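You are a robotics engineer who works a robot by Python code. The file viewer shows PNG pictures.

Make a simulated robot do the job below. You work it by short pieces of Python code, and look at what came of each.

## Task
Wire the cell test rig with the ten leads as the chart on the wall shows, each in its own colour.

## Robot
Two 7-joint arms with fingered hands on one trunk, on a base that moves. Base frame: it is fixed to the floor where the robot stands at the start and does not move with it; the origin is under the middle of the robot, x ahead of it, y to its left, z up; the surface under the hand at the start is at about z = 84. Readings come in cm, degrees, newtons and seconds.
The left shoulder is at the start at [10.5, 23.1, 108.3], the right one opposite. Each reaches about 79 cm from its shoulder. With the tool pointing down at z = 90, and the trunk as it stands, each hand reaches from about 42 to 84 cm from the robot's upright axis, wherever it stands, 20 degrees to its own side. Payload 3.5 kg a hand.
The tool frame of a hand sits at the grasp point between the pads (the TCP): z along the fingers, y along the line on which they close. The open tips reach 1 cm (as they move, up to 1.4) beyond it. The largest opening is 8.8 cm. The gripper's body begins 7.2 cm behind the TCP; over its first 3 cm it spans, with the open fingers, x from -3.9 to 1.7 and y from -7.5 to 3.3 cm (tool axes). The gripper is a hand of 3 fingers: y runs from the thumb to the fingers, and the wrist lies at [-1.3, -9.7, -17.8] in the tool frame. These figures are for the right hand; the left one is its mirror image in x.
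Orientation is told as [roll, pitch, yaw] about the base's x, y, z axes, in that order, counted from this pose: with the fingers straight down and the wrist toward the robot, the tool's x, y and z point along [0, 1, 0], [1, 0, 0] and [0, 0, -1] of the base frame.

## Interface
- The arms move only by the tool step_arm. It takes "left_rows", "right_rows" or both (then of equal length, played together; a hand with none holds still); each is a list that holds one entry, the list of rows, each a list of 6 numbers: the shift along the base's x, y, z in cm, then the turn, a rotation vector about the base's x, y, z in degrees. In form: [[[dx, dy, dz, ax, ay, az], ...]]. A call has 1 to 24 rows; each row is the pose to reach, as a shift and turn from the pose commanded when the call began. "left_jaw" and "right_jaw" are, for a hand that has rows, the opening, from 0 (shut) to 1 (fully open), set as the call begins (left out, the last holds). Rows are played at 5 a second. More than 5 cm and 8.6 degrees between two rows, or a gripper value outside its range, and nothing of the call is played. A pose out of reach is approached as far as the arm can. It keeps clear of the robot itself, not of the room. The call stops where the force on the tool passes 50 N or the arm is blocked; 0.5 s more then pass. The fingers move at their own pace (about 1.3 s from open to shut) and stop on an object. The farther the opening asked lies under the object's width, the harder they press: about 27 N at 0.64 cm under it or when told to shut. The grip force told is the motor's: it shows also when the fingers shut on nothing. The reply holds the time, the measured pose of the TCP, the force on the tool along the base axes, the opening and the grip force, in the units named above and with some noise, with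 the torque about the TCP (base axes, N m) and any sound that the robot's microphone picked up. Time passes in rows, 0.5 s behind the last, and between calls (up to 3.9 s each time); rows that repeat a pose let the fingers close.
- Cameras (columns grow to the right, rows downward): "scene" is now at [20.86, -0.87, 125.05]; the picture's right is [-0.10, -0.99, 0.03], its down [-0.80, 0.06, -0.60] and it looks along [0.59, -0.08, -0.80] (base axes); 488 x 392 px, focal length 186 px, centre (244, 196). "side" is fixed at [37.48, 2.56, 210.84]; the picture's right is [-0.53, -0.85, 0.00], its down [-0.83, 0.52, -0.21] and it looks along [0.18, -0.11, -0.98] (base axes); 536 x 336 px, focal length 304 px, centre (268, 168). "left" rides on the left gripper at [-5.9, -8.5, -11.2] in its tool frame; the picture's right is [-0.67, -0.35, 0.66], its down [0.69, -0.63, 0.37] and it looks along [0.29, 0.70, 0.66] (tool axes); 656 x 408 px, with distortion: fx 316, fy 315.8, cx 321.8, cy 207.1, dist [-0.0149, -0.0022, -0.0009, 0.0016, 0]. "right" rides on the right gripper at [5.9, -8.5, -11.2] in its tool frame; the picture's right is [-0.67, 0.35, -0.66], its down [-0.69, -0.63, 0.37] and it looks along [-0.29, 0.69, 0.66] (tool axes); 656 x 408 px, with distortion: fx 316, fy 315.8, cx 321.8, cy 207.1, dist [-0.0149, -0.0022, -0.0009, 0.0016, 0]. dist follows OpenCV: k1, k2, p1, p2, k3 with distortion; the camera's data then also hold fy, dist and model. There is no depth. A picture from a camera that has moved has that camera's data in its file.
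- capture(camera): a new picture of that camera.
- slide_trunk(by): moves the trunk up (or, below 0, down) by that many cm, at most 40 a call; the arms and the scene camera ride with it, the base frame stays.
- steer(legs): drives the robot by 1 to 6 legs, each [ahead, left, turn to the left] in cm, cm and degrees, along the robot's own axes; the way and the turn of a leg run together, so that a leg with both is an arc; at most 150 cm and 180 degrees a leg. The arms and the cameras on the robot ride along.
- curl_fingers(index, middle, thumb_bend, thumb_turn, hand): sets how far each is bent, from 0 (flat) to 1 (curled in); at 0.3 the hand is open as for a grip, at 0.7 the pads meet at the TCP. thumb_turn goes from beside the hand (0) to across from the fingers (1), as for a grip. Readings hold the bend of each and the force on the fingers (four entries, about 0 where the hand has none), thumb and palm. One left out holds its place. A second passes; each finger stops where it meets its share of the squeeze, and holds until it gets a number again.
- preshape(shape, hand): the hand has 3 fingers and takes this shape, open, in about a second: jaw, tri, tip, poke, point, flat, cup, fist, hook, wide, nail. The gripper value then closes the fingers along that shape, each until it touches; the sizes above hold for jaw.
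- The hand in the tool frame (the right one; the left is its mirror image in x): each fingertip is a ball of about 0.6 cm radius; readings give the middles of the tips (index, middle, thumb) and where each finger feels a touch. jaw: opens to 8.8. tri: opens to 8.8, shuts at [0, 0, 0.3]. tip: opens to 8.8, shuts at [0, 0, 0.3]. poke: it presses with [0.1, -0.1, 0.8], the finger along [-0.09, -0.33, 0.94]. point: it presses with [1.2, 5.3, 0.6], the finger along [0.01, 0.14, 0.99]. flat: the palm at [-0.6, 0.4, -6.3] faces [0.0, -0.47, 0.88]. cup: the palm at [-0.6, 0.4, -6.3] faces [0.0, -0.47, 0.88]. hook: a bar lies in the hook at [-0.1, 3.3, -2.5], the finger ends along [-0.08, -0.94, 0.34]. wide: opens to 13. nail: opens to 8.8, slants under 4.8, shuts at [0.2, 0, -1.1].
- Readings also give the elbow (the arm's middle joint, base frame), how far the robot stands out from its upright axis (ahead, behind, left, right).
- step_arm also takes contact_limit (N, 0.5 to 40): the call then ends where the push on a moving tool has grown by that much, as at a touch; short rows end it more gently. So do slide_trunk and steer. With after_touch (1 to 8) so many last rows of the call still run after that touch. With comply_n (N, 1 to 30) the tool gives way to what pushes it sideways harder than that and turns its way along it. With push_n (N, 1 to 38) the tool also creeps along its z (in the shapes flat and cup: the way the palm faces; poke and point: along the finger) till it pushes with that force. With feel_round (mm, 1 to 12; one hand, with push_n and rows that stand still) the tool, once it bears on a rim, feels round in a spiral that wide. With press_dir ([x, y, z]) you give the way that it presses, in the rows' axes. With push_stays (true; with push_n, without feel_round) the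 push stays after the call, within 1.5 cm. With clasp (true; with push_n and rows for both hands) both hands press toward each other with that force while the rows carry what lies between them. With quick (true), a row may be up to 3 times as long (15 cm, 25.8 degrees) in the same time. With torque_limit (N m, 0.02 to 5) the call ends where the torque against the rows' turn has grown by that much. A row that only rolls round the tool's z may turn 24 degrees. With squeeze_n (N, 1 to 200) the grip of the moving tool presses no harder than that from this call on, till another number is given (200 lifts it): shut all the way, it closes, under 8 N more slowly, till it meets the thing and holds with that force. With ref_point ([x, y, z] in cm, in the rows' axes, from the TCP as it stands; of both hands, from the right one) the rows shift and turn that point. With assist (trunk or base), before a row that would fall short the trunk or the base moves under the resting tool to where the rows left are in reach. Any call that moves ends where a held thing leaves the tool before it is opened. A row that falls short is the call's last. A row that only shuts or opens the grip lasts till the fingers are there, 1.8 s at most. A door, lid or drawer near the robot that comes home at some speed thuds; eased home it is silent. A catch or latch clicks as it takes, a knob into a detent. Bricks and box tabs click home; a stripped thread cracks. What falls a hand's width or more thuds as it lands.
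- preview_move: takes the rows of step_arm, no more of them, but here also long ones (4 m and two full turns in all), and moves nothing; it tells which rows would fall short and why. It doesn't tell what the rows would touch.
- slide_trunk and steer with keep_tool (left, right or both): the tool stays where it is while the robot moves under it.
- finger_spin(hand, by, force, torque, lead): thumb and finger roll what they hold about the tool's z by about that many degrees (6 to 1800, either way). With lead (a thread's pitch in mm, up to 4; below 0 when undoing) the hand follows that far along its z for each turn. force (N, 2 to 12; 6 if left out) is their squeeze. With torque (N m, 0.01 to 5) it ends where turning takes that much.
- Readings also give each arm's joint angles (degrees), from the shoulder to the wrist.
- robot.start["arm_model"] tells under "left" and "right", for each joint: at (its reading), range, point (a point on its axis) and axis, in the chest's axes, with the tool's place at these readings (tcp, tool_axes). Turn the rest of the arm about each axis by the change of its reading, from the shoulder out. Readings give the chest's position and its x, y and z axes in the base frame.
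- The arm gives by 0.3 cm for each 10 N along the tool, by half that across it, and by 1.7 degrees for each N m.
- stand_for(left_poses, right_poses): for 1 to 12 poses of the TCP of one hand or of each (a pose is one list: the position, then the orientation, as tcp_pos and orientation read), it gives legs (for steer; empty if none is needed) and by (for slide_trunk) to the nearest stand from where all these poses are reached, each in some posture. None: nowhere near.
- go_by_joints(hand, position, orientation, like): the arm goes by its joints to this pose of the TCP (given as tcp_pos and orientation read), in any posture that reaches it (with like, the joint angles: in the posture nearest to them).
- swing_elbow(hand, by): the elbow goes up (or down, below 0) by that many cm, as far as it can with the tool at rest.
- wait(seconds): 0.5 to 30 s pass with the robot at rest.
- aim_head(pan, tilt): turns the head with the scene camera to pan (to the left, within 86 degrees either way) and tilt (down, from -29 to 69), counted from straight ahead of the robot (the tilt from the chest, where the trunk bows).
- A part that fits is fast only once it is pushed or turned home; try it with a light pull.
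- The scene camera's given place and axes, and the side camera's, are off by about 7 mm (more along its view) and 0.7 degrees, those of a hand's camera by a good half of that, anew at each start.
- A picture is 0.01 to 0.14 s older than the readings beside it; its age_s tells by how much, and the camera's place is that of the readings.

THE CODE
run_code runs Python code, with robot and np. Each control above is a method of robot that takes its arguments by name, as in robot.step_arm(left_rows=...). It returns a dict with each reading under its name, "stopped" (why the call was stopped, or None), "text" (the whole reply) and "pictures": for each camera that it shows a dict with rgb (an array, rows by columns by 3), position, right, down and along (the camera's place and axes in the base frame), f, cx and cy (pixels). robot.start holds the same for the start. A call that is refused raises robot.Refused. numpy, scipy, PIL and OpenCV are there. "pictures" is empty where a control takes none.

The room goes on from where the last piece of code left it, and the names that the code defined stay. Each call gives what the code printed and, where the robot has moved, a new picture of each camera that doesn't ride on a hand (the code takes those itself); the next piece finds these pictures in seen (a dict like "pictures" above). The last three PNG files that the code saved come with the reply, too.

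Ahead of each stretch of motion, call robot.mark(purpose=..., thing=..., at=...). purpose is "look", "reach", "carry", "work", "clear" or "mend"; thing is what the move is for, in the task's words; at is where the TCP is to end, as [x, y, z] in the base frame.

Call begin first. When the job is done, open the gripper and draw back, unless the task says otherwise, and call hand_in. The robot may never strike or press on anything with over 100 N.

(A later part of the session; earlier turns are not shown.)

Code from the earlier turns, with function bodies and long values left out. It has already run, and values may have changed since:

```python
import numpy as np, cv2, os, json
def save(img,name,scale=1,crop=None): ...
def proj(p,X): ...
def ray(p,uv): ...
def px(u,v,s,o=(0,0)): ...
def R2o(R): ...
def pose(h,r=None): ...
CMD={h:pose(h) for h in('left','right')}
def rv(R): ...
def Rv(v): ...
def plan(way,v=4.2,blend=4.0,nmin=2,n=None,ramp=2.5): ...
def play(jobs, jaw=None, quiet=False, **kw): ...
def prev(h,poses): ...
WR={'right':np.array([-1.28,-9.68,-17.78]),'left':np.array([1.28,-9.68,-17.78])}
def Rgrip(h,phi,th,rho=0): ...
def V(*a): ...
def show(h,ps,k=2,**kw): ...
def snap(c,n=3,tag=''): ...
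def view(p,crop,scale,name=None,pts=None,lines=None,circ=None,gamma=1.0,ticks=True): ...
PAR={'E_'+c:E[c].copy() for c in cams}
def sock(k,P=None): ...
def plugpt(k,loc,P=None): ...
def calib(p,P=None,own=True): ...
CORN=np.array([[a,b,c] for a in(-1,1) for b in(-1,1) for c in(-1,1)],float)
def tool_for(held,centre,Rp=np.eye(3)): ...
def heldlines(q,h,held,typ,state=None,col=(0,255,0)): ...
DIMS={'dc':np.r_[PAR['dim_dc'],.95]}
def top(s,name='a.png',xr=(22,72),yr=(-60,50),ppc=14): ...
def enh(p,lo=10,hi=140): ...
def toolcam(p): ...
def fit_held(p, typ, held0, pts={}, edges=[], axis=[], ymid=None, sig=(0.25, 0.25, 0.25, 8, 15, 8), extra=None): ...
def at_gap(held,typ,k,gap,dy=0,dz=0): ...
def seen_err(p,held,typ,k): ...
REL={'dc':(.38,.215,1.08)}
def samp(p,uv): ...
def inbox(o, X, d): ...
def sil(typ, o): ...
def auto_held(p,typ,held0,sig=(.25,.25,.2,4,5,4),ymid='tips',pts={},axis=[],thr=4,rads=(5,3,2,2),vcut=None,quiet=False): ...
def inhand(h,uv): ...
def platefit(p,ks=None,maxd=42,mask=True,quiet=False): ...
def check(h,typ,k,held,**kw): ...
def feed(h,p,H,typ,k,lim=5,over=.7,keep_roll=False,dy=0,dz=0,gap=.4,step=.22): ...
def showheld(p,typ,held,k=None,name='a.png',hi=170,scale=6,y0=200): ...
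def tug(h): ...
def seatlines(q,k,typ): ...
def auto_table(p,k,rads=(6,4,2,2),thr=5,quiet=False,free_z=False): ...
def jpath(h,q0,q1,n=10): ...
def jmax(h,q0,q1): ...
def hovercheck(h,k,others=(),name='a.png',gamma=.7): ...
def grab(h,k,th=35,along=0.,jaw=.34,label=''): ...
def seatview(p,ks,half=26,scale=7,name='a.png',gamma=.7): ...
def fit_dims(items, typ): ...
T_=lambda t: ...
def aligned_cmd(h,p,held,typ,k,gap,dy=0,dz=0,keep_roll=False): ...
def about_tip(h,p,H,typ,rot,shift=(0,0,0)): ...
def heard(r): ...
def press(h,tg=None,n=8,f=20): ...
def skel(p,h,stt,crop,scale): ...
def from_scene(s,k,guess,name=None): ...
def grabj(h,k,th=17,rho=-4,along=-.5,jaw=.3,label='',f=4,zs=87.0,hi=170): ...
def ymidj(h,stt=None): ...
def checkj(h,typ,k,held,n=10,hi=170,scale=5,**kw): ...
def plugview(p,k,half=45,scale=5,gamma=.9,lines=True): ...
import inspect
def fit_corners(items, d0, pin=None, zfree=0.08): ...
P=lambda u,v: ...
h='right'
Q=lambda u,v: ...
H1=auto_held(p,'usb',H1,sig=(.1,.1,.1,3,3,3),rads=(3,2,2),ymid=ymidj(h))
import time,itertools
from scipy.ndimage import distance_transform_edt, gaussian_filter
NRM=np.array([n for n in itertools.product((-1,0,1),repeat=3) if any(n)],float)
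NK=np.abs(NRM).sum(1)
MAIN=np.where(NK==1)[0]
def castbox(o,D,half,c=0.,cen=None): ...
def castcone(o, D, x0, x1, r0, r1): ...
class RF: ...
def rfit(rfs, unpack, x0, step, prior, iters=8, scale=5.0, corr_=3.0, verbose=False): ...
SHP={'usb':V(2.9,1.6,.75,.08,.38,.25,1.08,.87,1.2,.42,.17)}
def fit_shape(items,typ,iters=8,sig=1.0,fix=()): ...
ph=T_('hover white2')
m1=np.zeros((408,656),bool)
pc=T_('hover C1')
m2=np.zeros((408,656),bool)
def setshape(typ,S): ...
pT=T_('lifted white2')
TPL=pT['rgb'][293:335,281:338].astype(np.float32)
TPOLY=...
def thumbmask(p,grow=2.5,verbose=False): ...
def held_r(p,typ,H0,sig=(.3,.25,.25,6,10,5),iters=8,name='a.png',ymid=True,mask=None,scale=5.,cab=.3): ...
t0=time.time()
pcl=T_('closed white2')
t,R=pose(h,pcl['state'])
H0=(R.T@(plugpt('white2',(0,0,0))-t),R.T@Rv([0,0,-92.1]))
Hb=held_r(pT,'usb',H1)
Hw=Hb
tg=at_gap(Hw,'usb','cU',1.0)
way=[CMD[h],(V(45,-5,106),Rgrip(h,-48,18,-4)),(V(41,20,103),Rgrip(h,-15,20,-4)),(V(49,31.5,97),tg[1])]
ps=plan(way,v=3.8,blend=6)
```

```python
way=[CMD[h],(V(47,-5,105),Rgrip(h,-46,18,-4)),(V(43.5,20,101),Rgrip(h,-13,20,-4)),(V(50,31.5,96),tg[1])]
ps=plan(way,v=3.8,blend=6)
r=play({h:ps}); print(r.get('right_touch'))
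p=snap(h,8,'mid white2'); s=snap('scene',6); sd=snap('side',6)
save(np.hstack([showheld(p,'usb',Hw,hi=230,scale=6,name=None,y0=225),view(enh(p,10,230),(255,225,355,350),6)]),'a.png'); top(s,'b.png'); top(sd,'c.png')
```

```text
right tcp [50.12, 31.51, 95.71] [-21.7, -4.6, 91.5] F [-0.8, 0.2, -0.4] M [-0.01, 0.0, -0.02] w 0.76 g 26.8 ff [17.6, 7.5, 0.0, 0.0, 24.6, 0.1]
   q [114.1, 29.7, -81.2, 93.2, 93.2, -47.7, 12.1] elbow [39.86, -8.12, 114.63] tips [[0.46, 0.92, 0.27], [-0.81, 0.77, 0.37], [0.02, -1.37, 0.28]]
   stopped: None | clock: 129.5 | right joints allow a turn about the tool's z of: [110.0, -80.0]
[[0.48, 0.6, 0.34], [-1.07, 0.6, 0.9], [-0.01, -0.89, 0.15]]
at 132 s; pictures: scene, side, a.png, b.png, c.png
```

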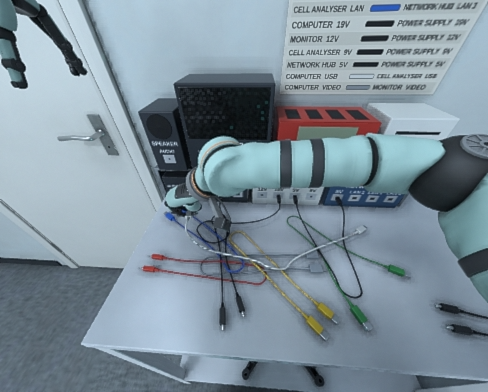

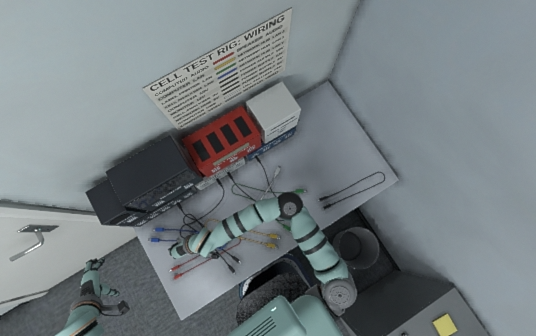

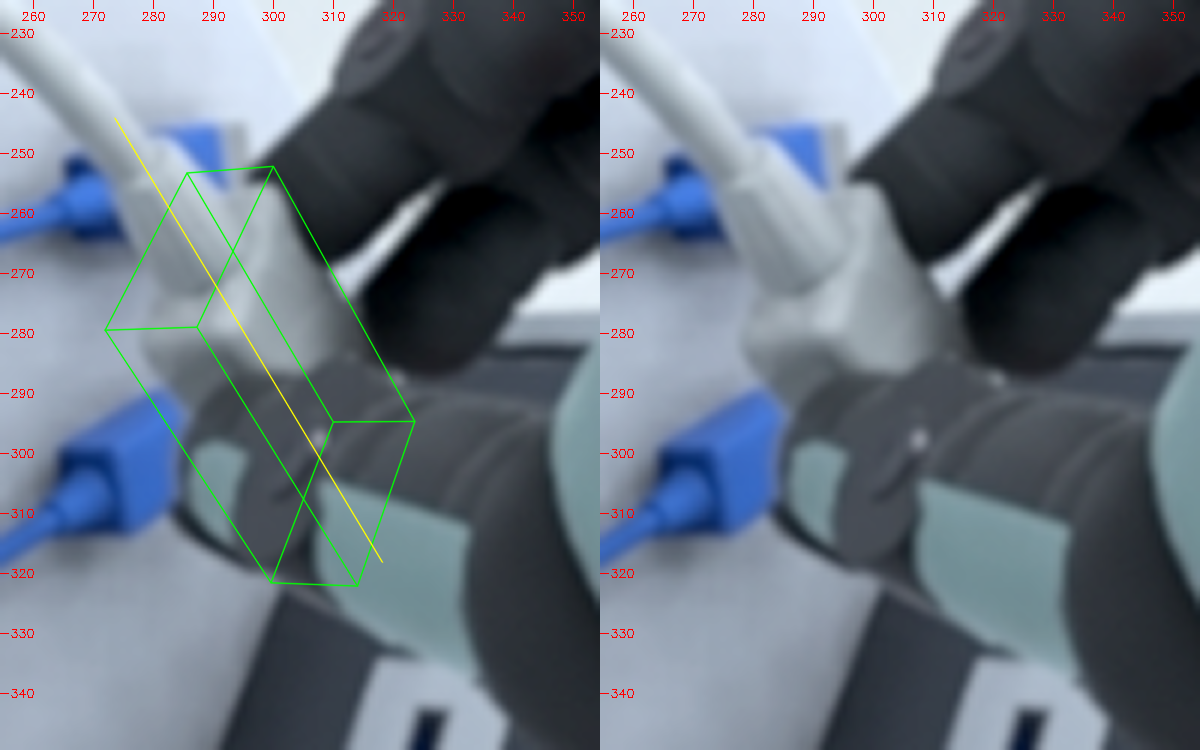

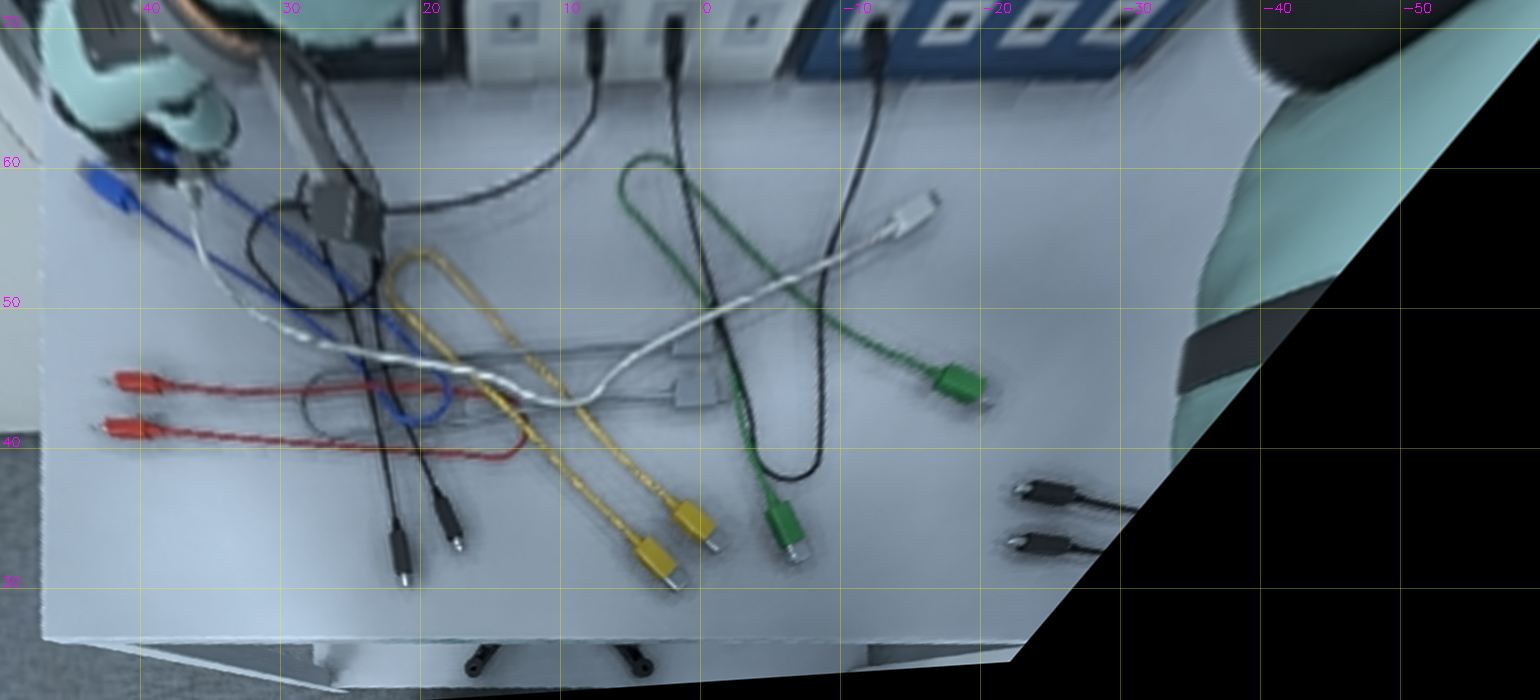

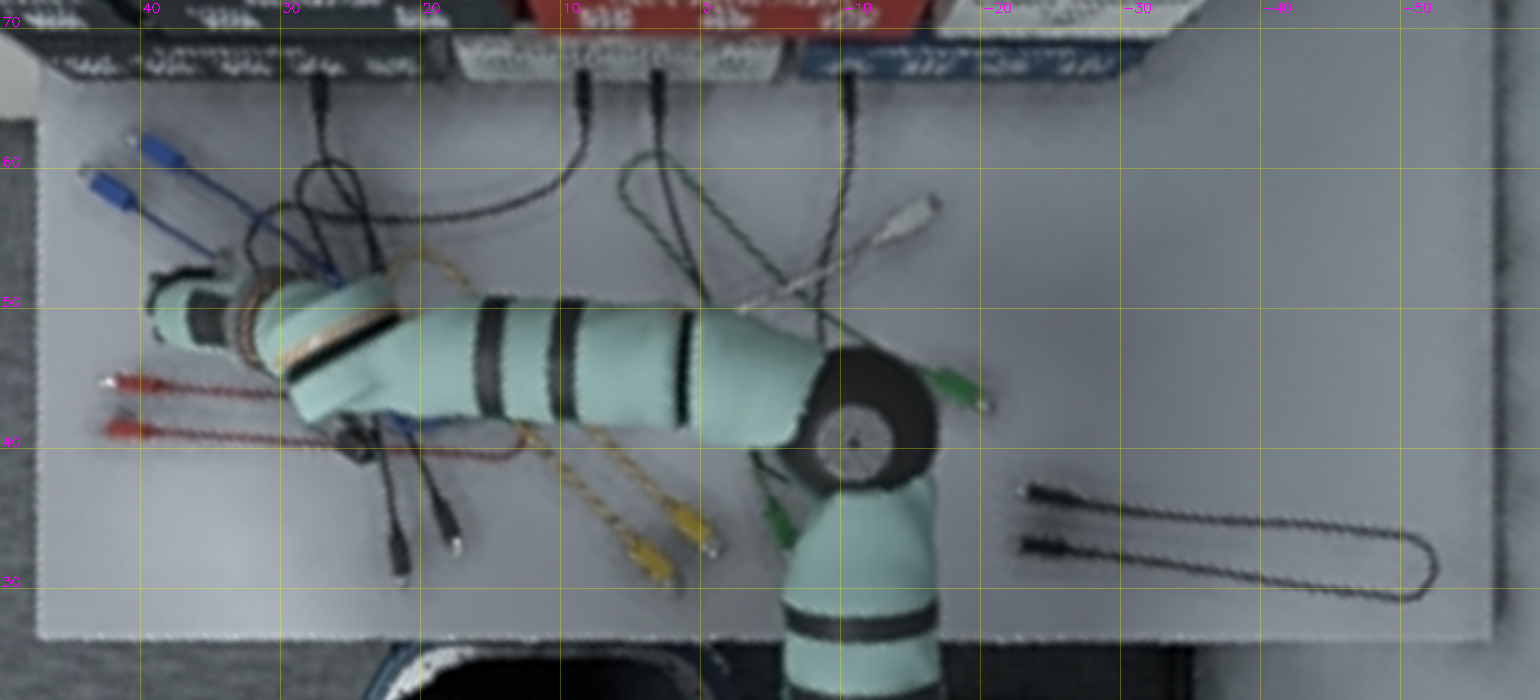

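```python
_feats_src=inspect.getsource(RF.feats)
import textwrap
src=textwrap.dedent(_feats_src).replace("F['kg3']=","rho_=np.hypot(X[:,1],X[:,2]); F['ag1']=(hit&(w==0)&(X[:,0]<-S[0]/2+.02))*np.exp(-np.maximum(rho_-S[4],0)/.09); F['ag2']=(hit&(w==2))*np.exp(-np.abs(X[:,0]+S[0]/2)/.09); F['ag3']=(hit&(w==4))*np.exp(-np.abs(X[:,0]-xe)/.08); F['kg3']=")
exec(src); RF.feats=feats
def fingermask(p,r=.52,grow=2.0):
    h=p['cam']; q=toolcam(p); tp=np.array(p['state'][h+'_fingertips'])[:2]; Y,X=np.mgrid[:408,:656]; m=np.zeros((408,656),bool)
    for t_ in tp:
        u=proj(q,t_)[0]; m|=np.hypot(X-u[0],Y-u[1])<316*r/np.linalg.norm(t_-q['position'])+grow
    return m
def darkmask(p,thr=75,grow=2.2):
    m=(p['rgb'].max(2)<thr)&fingermask(p,.8,3); return distance_transform_edt(~m)<=grow
Q=lambda u,v:px(u-600,v,6,(255,225))
H1=fit_held(p,'usb',Hw,pts=dict(bru=Q(735,340),brt=Q(838,330),blt=Q(886,180),blu=Q(835,182)),axis=[(-2.5,Q(752,163))],ymid=ymidj(h),sig=(.3,.3,.3,15,10,8))
t0=time.time()
H2=held_r(p,'usb',H1,mask=darkmask(p),iters=7); print('vs table',rv(H0[1].T@H2[1]),(H2[0]-H0[0])@H0[1],time.time()-t0)
Hc=held_r(pcl,'usb',H0,mask=darkmask(pcl,85),iters=7,name='b.png')
```

```text
change (a,l,u,roll,pitch down,yaw) [ 0.15  0.01  0.36 -0.08 -6.43 -0.57] +- [0.07 0.07 0.08 1.49 1.96 1.37] tip sd [0.1  0.14] res [ 1.1  0.8 -2.2  0.6  3.3 -1.5 -3.1  1.1  0.5 -0.7 -0.8  0.5  0.   1.2 -0.  -0.6 -0.1]
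thumb shift [3 2] 0.95
held change [-0.09 -0.16 -0.07 -8.07  1.75 -0.62] +- [0.03 0.03 0.03 0.58 0.65 0.75] tip sd [0.05 0.05] rms 7.5
  tips in plug [[-0.93, 1.22, 0.41], [0.32, 1.06, 0.66], [-0.41, -1.02, 0.01]] touch [[-0.92, 0.92, 0.27], [0.73, 1.01, 0.21], [-0.44, -0.59, 0.25]]
vs table [-9.04  0.77 -1.9 ] [-0.03 -0.27  0.01] 33.15096139907837
thumb shift [3 4] 0.97
held change [ 0.06 -0.16 -0.07 -5.95 -1.47 -0.01] +- [0.04 0.04 0.05 1.05 0.89 0.95] tip sd [0.07 0.07] rms 4.9
  tips in plug [[-0.89, 1.11, 0.46], [0.23, 0.95, 0.81], [-0.5, -1.05, 0.33]] touch [[-0.88, 0.9, 0.4], [0.31, 0.85, 0.35], [-0.43, -0.86, 0.35]]
at 132 s; pictures: a.png, b.png
```

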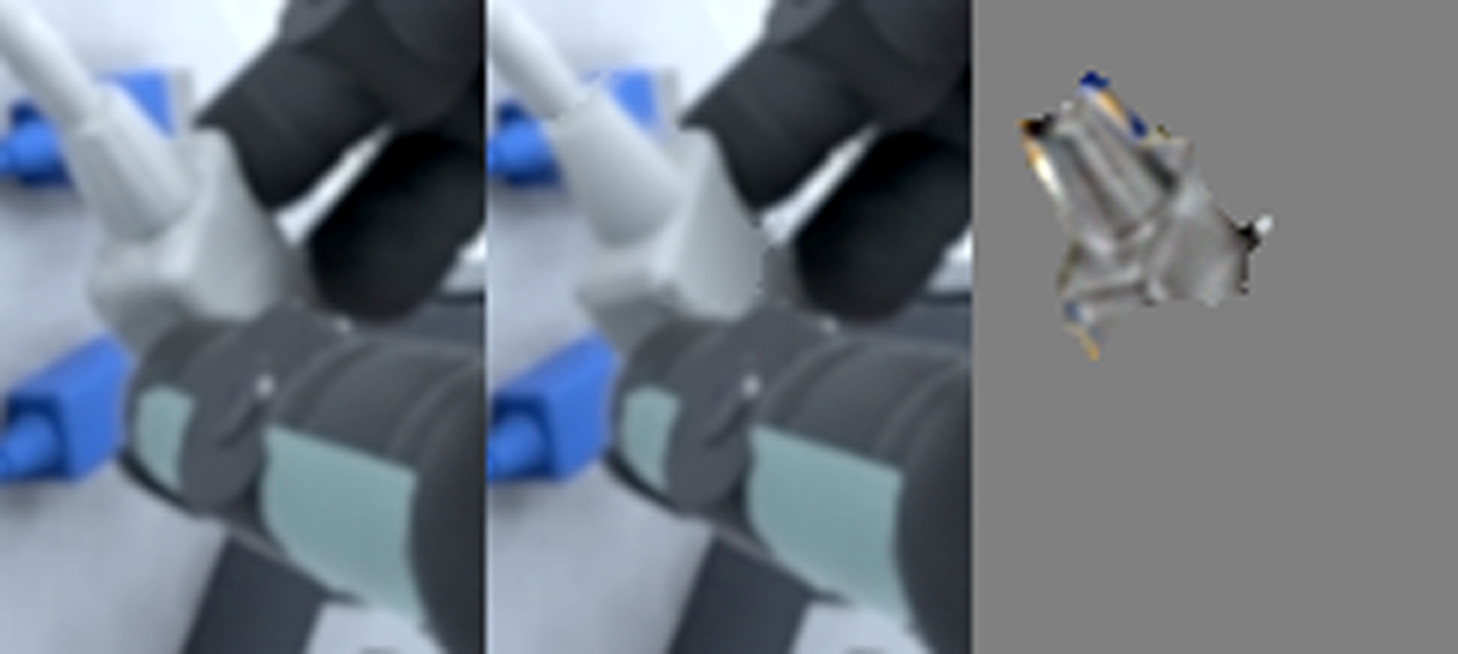

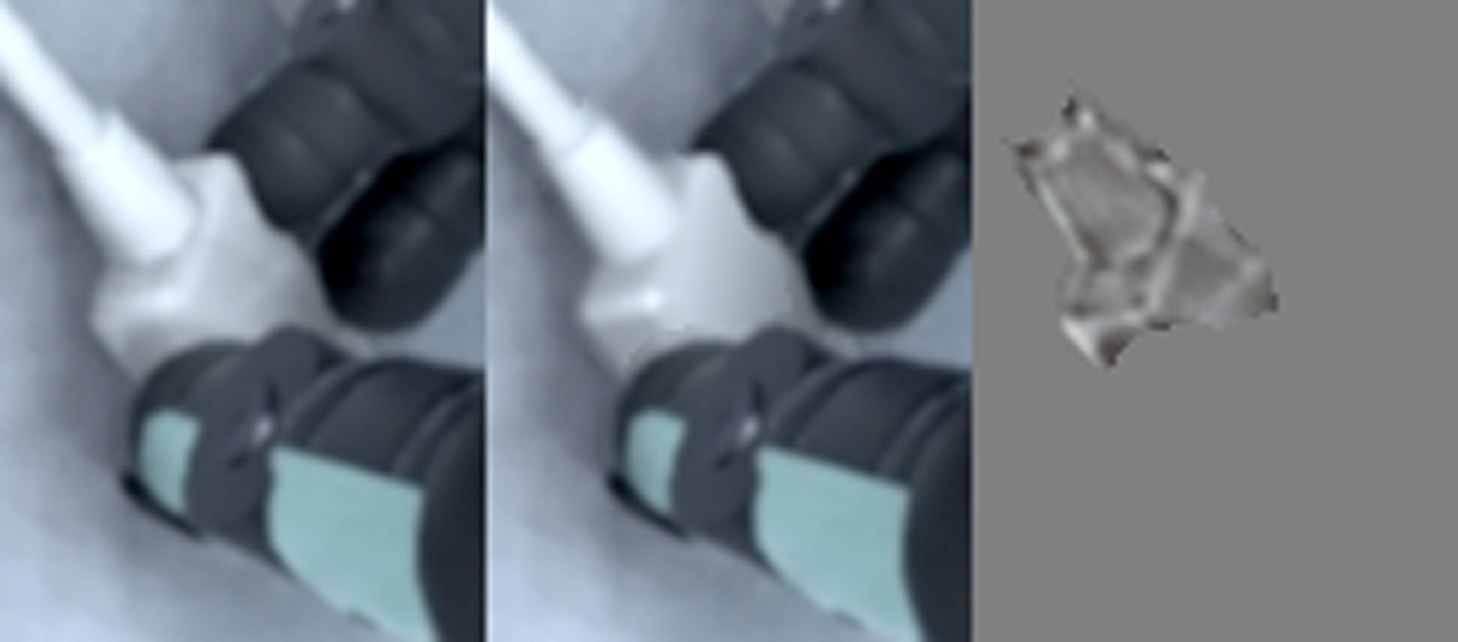

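```python
def at_gap2(H,typ,k,gap,rot=(0,0,0),dy=0,dz=0):
    Rp=Rv(rot); d=DIMS[typ]; return tool_for(H,sock(k)+V(-gap,dy,dz)-Rp[:,0]*(d[0]/2+d[3]),Rp)
Hw=(H2[0],H2[1]@Rv([1.5,0,0]))
tg=at_gap2(Hw,'usb','cU',1.0,(0,-1,-.5)); print(tg[0],R2o(tg[1]),'wrist',tg[0]+tg[1]@WR[h])
ps=plan([CMD[h],(tg[0]+V(-3.5,0,1.2),tg[1]),tg],v=3,blend=2.5); show(h,ps,3)
r=play({h:ps}); print(r.get('right_touch'))
p=snap(h,10,'pre cU'); platefit(p)
H3=held_r(p,'usb',H2,mask=darkmask(p,60),iters=7); print('vs table',rv(H0[1].T@H3[1]),'err',seen_err(p,H3,'usb','cU'))
save(view(p,(156,108,456,408),4,gamma=.8),'b.png')
```

```text
[62.32 31.9  88.63] [-18.56 -11.58  92.14] wrist [ 58.36  18.79 103.6 ]
[51.8 31.6 94.8] [103.  26. -70.  89.  91. -56.   6.] 0.0 el [ 41.  -8. 109.] wr [ 47.  20. 111.]
[58.  31.9 90.4] [ 90.  18. -57.  70.  94. -57. -17.] 0.0 el [ 40.  -6. 101.] wr [ 54.  19. 105.]
[62.3 31.9 88.6] [ 88.   9. -45.  52.  95. -62. -33.] 0.0 el [ 39.  -2. 100.] wr [ 58.  19. 104.]
8 rows; max step 2.62 1.85 1.85
right tcp [62.4, 31.9, 88.41] [-18.5, -11.4, 92.0] F [0.5, 0.5, -0.1] M [-0.01, -0.03, 0.01] w 0.72 g 27.6 ff [17.8, 6.4, 0.0, 0.1, 23.9, 0.1]
   q [97.1, 16.1, -68.4, 54.5, 112.3, -47.4, -35.5] elbow [40.1, -3.84, 104.14] tips [[0.57, 0.87, 0.36], [-0.85, 0.9, 0.32], [0.0, -1.19, 0.16]]
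   stopped: None | clock: 134.9 | right joints allow a turn about the tool's z of: [10.0, -20.0]
[[0.49, 0.57, 0.27], [-0.6, 0.76, 0.83], [-0.01, -0.85, 0.19]]
true-reading [ 0.01 -0.1  -0.01] rot [-0.07 -0.02 -0.05] {'spk': (12, 0.18), 'cU': (8, 0.03)}
thumb shift [3 1] 0.95
held change [ 0.01 -0.01 -0.08 -2.96  4.19 -1.35] +- [0.04 0.04 0.04 0.9  0.77 0.79] tip sd [0.06 0.06] rms 6.1
  tips in plug [[-1.07, 1.16, 0.35], [0.23, 1.15, 0.91], [-0.44, -0.88, 0.18]] touch [[-1.01, 0.85, 0.38], [0.19, 1.16, 0.33], [-0.45, -0.55, 0.25]]
vs table [-11.94   4.9   -3.56] err (array([-0.9 , -0.18, -0.48]), array([-4.67,  3.21, -2.12]))
at 135 s; pictures: scene, side, a.png, b.png
```

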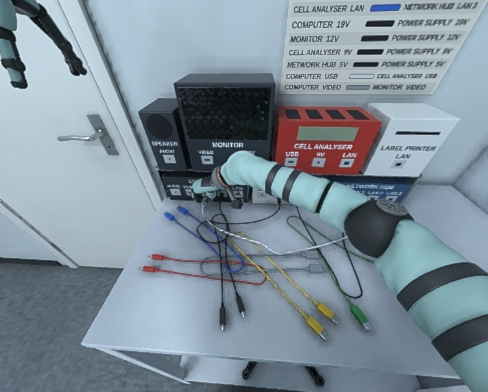

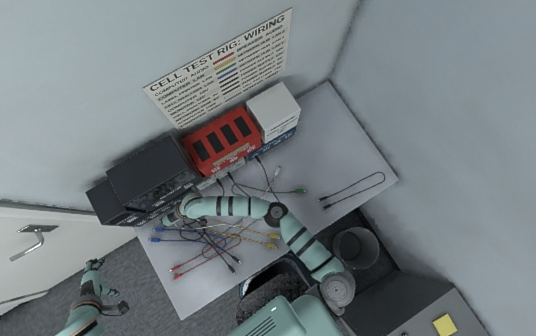

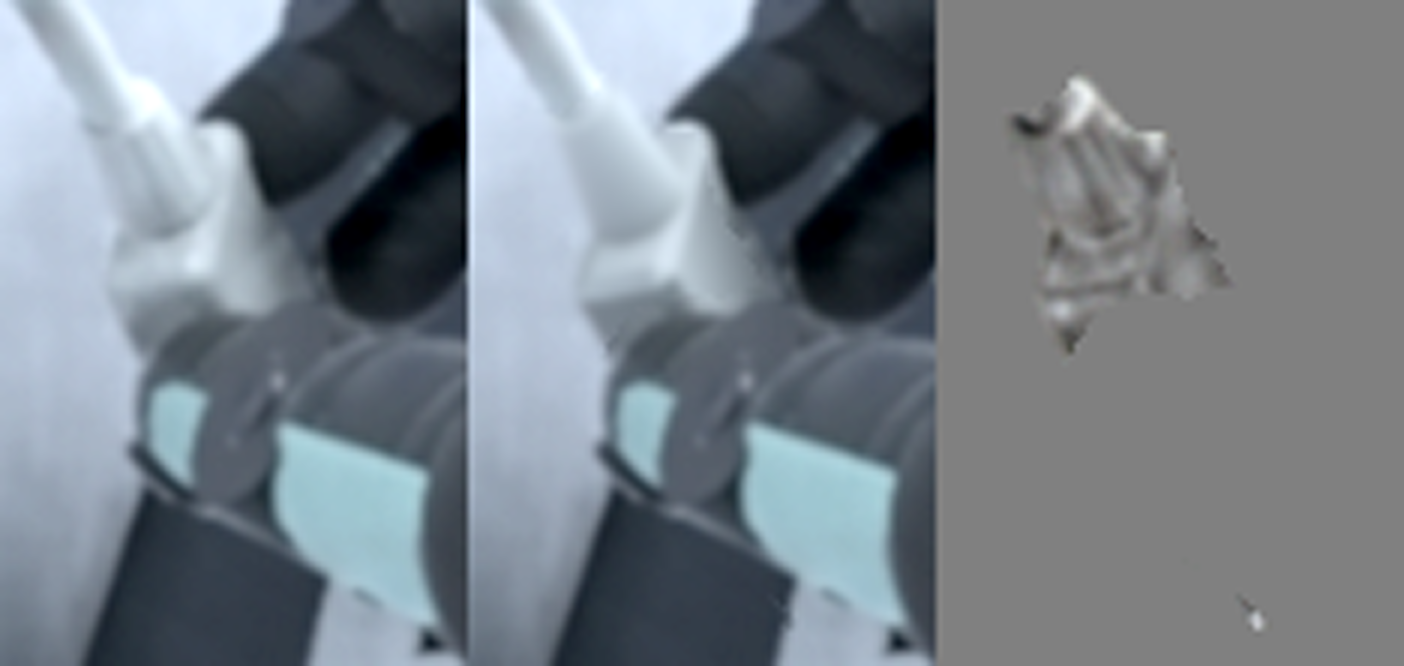

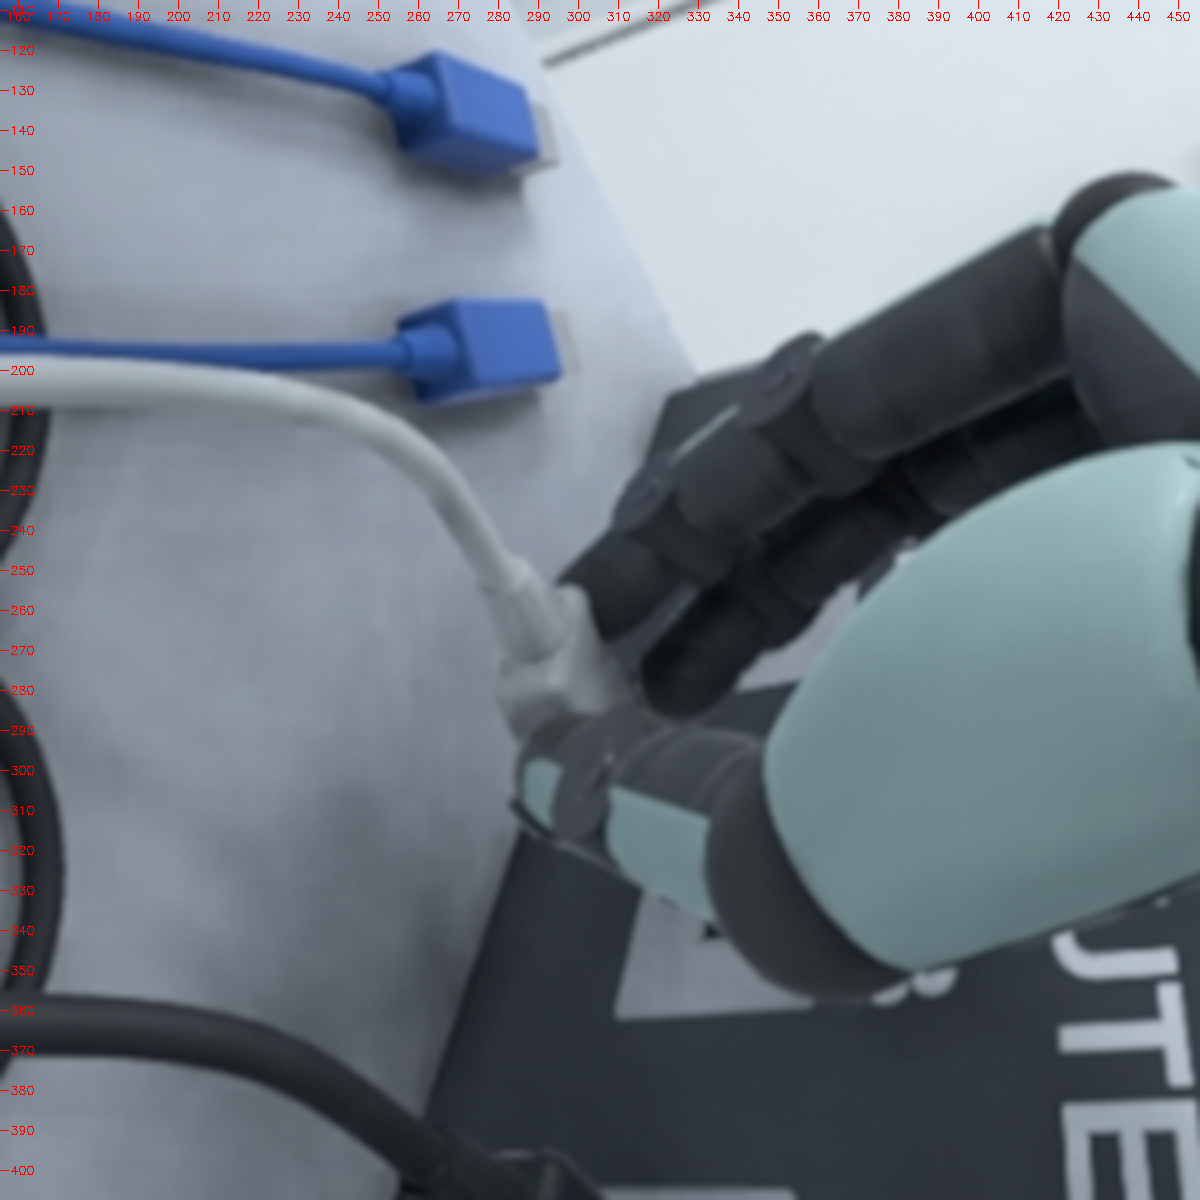

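```python
src2=src.replace("F[nm+'g1']=m*np.sin(an); F[nm+'g2']=m*(np.cos(an)-.7)*2","aw=(an+np.pi)%(2*np.pi)-np.pi\n        for a_ in (np.linspace(-1.1,1.1,7) if j==2 else np.linspace(-1,1,4)): F[nm+'g%.1f'%a_]=m*np.clip(1-np.abs(np.clip(aw,-1.1,1.1)-a_)/(.37 if j==2 else .67),0,1)")
exec(src2); RF.feats=feats
mcl=thumbmask(pcl)|darkmask(pcl,85)
xs=fit_shape([(ph,V(60.44,-28.38,-92),m1),(pcl,V(60.35,-28.45,-92),mcl)],'usb',iters=6,sig=.85,fix=(0,1,2,7,8,9))
pl=snap('left',8,'pre cU'); s=snap('scene',10,'pre cU')
u=proj(calib(pl),sock('cU'))[0].astype(int); print(u)
view(pl,(u[0]-50,u[1]-50,u[0]+50,u[1]+50),7,'b.png',gamma=.7)
u=proj(calib(s),sock('cU'))[0].astype(int); view(s,(u[0]-30,u[1]-25,u[0]+40,u[1]+35),12,'c.png',gamma=.7)
```

```text
shape [3.0, 1.6, 0.791, 0.118, 0.384, 0.256, 1.032, 0.84, 1.25, 0.36, 0.215] 
 +- [0.   0.   0.   0.   0.01 0.   0.01 0.   0.   0.   0.01]
[[ 60.41 -28.36 -91.57   0.01  -0.13   0.55]
 [ 60.28 -28.42 -90.29  -0.04  -0.42  -0.37]] [3.4, 4.6]
[506 180]
at 135 s; pictures: a.png, b.png, c.png
```

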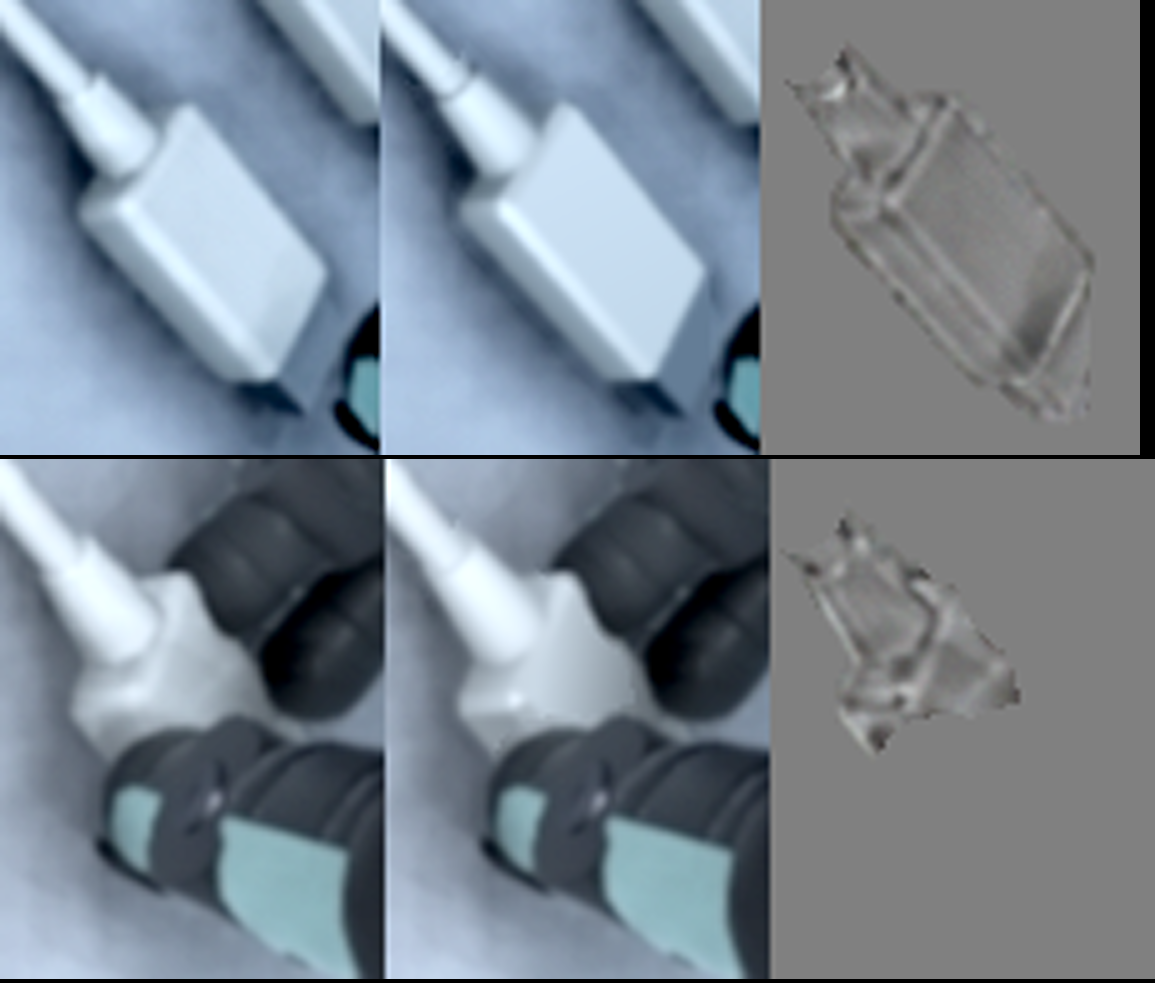

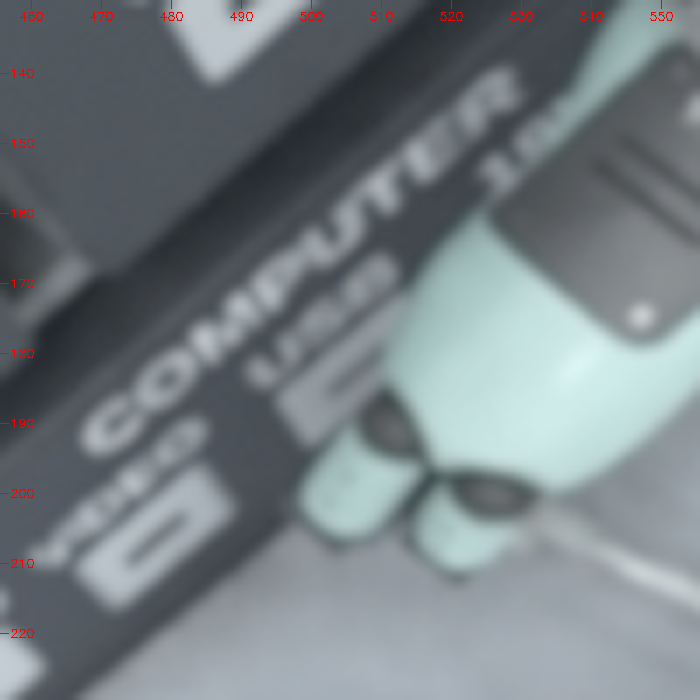

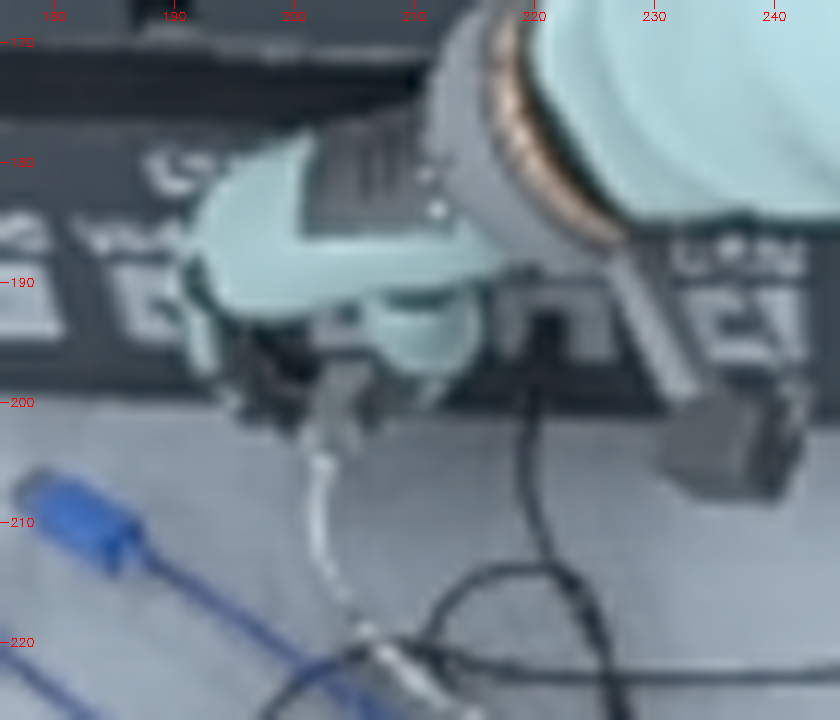

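```python
setshape('usb',[3.0,1.6,.79,.115,.385,.258,1.03,.84,1.25,.36,.213])
RF.__init__.__defaults__=(None,3,9,.85,.45)
t0=time.time(); out=[]
for d_ in [(0,0,0),(4,-4,3),(-3,4,-3)]:
    Hx=held_r(p,'usb',(H3[0],H3[1]@Rv(d_)),mask=darkmask(p,60),iters=9,sig=(.3,.3,.3,10,10,8)); out.append(Hx); print('   vs table',rv(H0[1].T@Hx[1]),'err',seen_err(p,Hx,'usb','cU'))
print(time.time()-t0)
view(enh(p,60,220),(265,235,335,305),13,'b.png',lines=heldlines(calib(p,own=False),h,out[0],'usb',p['state']))
```

```text
thumb shift [3 1] 0.95
held change [-0.01  0.02 -0.07  1.4   3.26  0.19] +- [0.02 0.02 0.02 0.84 0.72 0.37] tip sd [0.03 0.05] rms 5.8
  tips in plug [[-1.08, 1.15, 0.34], [0.2, 1.15, 0.97], [-0.44, -0.9, 0.25]] touch [[-1.01, 0.84, 0.38], [0.19, 1.15, 0.39], [-0.46, -0.56, 0.31]]
   vs table [-10.43   8.12  -3.76] err (array([-0.93, -0.17, -0.69]), array([-3.2 ,  6.45, -2.1 ]))
thumb shift [3 1] 0.95
held change [-0.02  0.1  -0.04 -3.43  5.01  1.87] +- [0.03 0.04 0.03 0.9  0.99 0.89] tip sd [0.06 0.07] rms 5.5
  tips in plug [[-0.96, 1.15, 0.37], [0.33, 1.03, 0.95], [-0.51, -0.94, 0.21]] touch [[-0.92, 0.83, 0.4], [0.3, 1.04, 0.36], [-0.49, -0.61, 0.28]]
   vs table [-11.31   6.25   1.24] err (array([-0.92,  0.11, -0.58]), array([-4.14,  4.25,  2.75]))
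thumb shift [3 1] 0.95
held change [ 0.04  0.14 -0.11 -0.71  0.89  3.96] +- [0.03 0.04 0.02 0.87 0.69 0.85] tip sd [0.06 0.05] rms 5.9
  tips in plug [[-1.14, 1.02, 0.44], [0.11, 0.95, 1.11], [-0.52, -1.02, 0.19]] touch [[-1.08, 0.7, 0.46], [0.12, 1.0, 0.53], [-0.53, -0.69, 0.28]]
   vs table [-15.28  10.12  -2.97] err (array([-0.88, -0.05, -0.83]), array([-8.1 ,  8.33, -1.26]))
68.70004296302795
at 135 s; pictures: a.png, b.png
```

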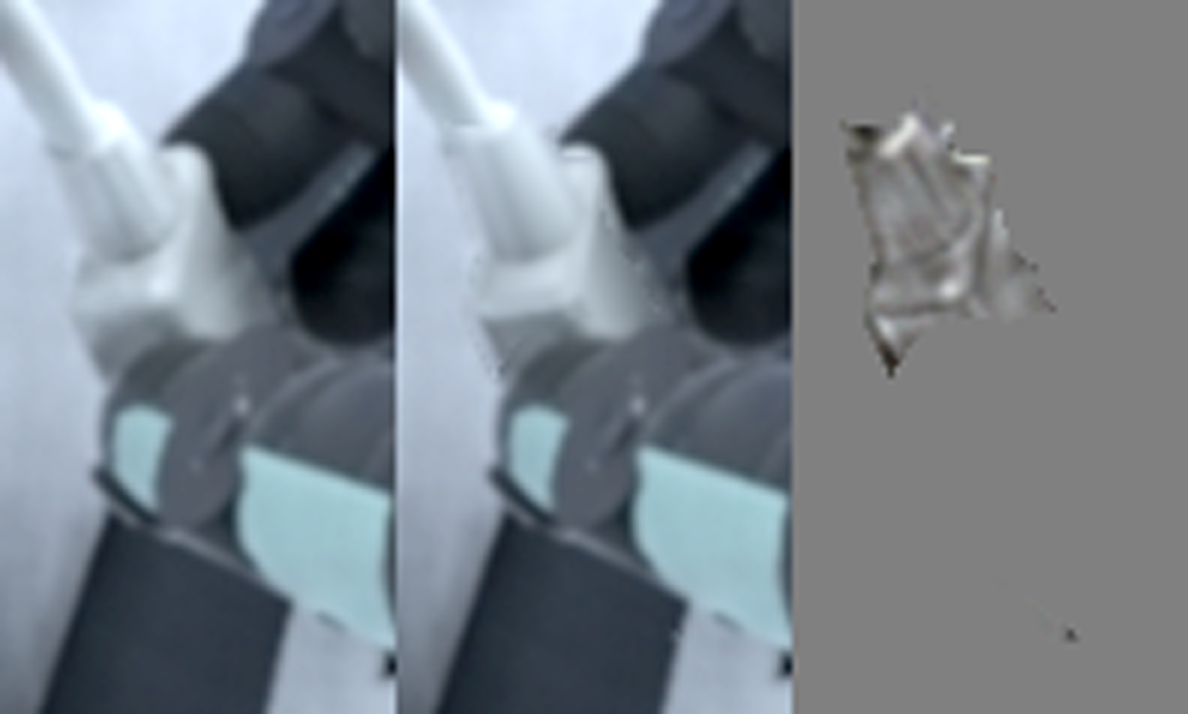

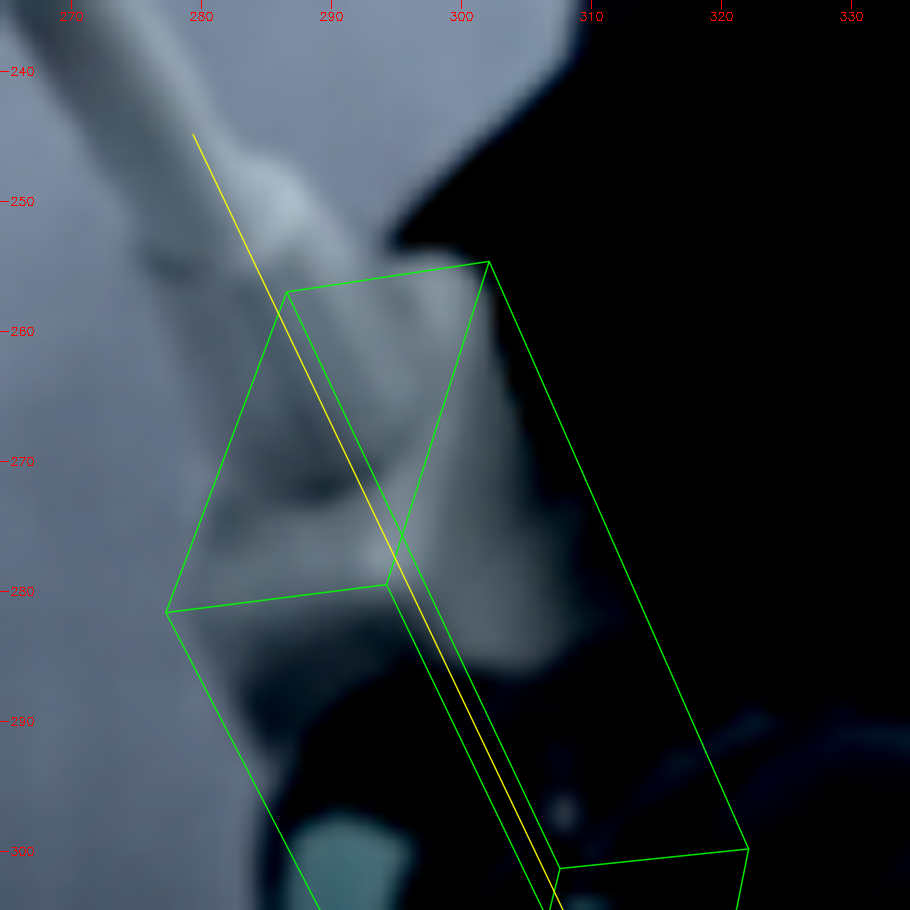

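```python
p2=snap(h,24,'pre cU b'); PAR['d_%d'%p2['id']]=PAR['d_%d'%p['id']].copy()
def stretch(p,lo,hi,ch=None):
    q=dict(p); a=p['rgb'].astype(float) if ch is None else np.repeat((p['rgb'].astype(float)@np.array(ch))[...,None],3,2); q['rgb']=(np.clip((a-lo)/(hi-lo),0,1)*255).astype(np.uint8); return q
view(stretch(p2,15,150),(268,238,332,302),14,'a.png')
view(stretch(p2,-22,2,(1,0,-1)),(268,238,332,302),14,'b.png')
```

```text
at 135 s; pictures: a.png, b.png
```

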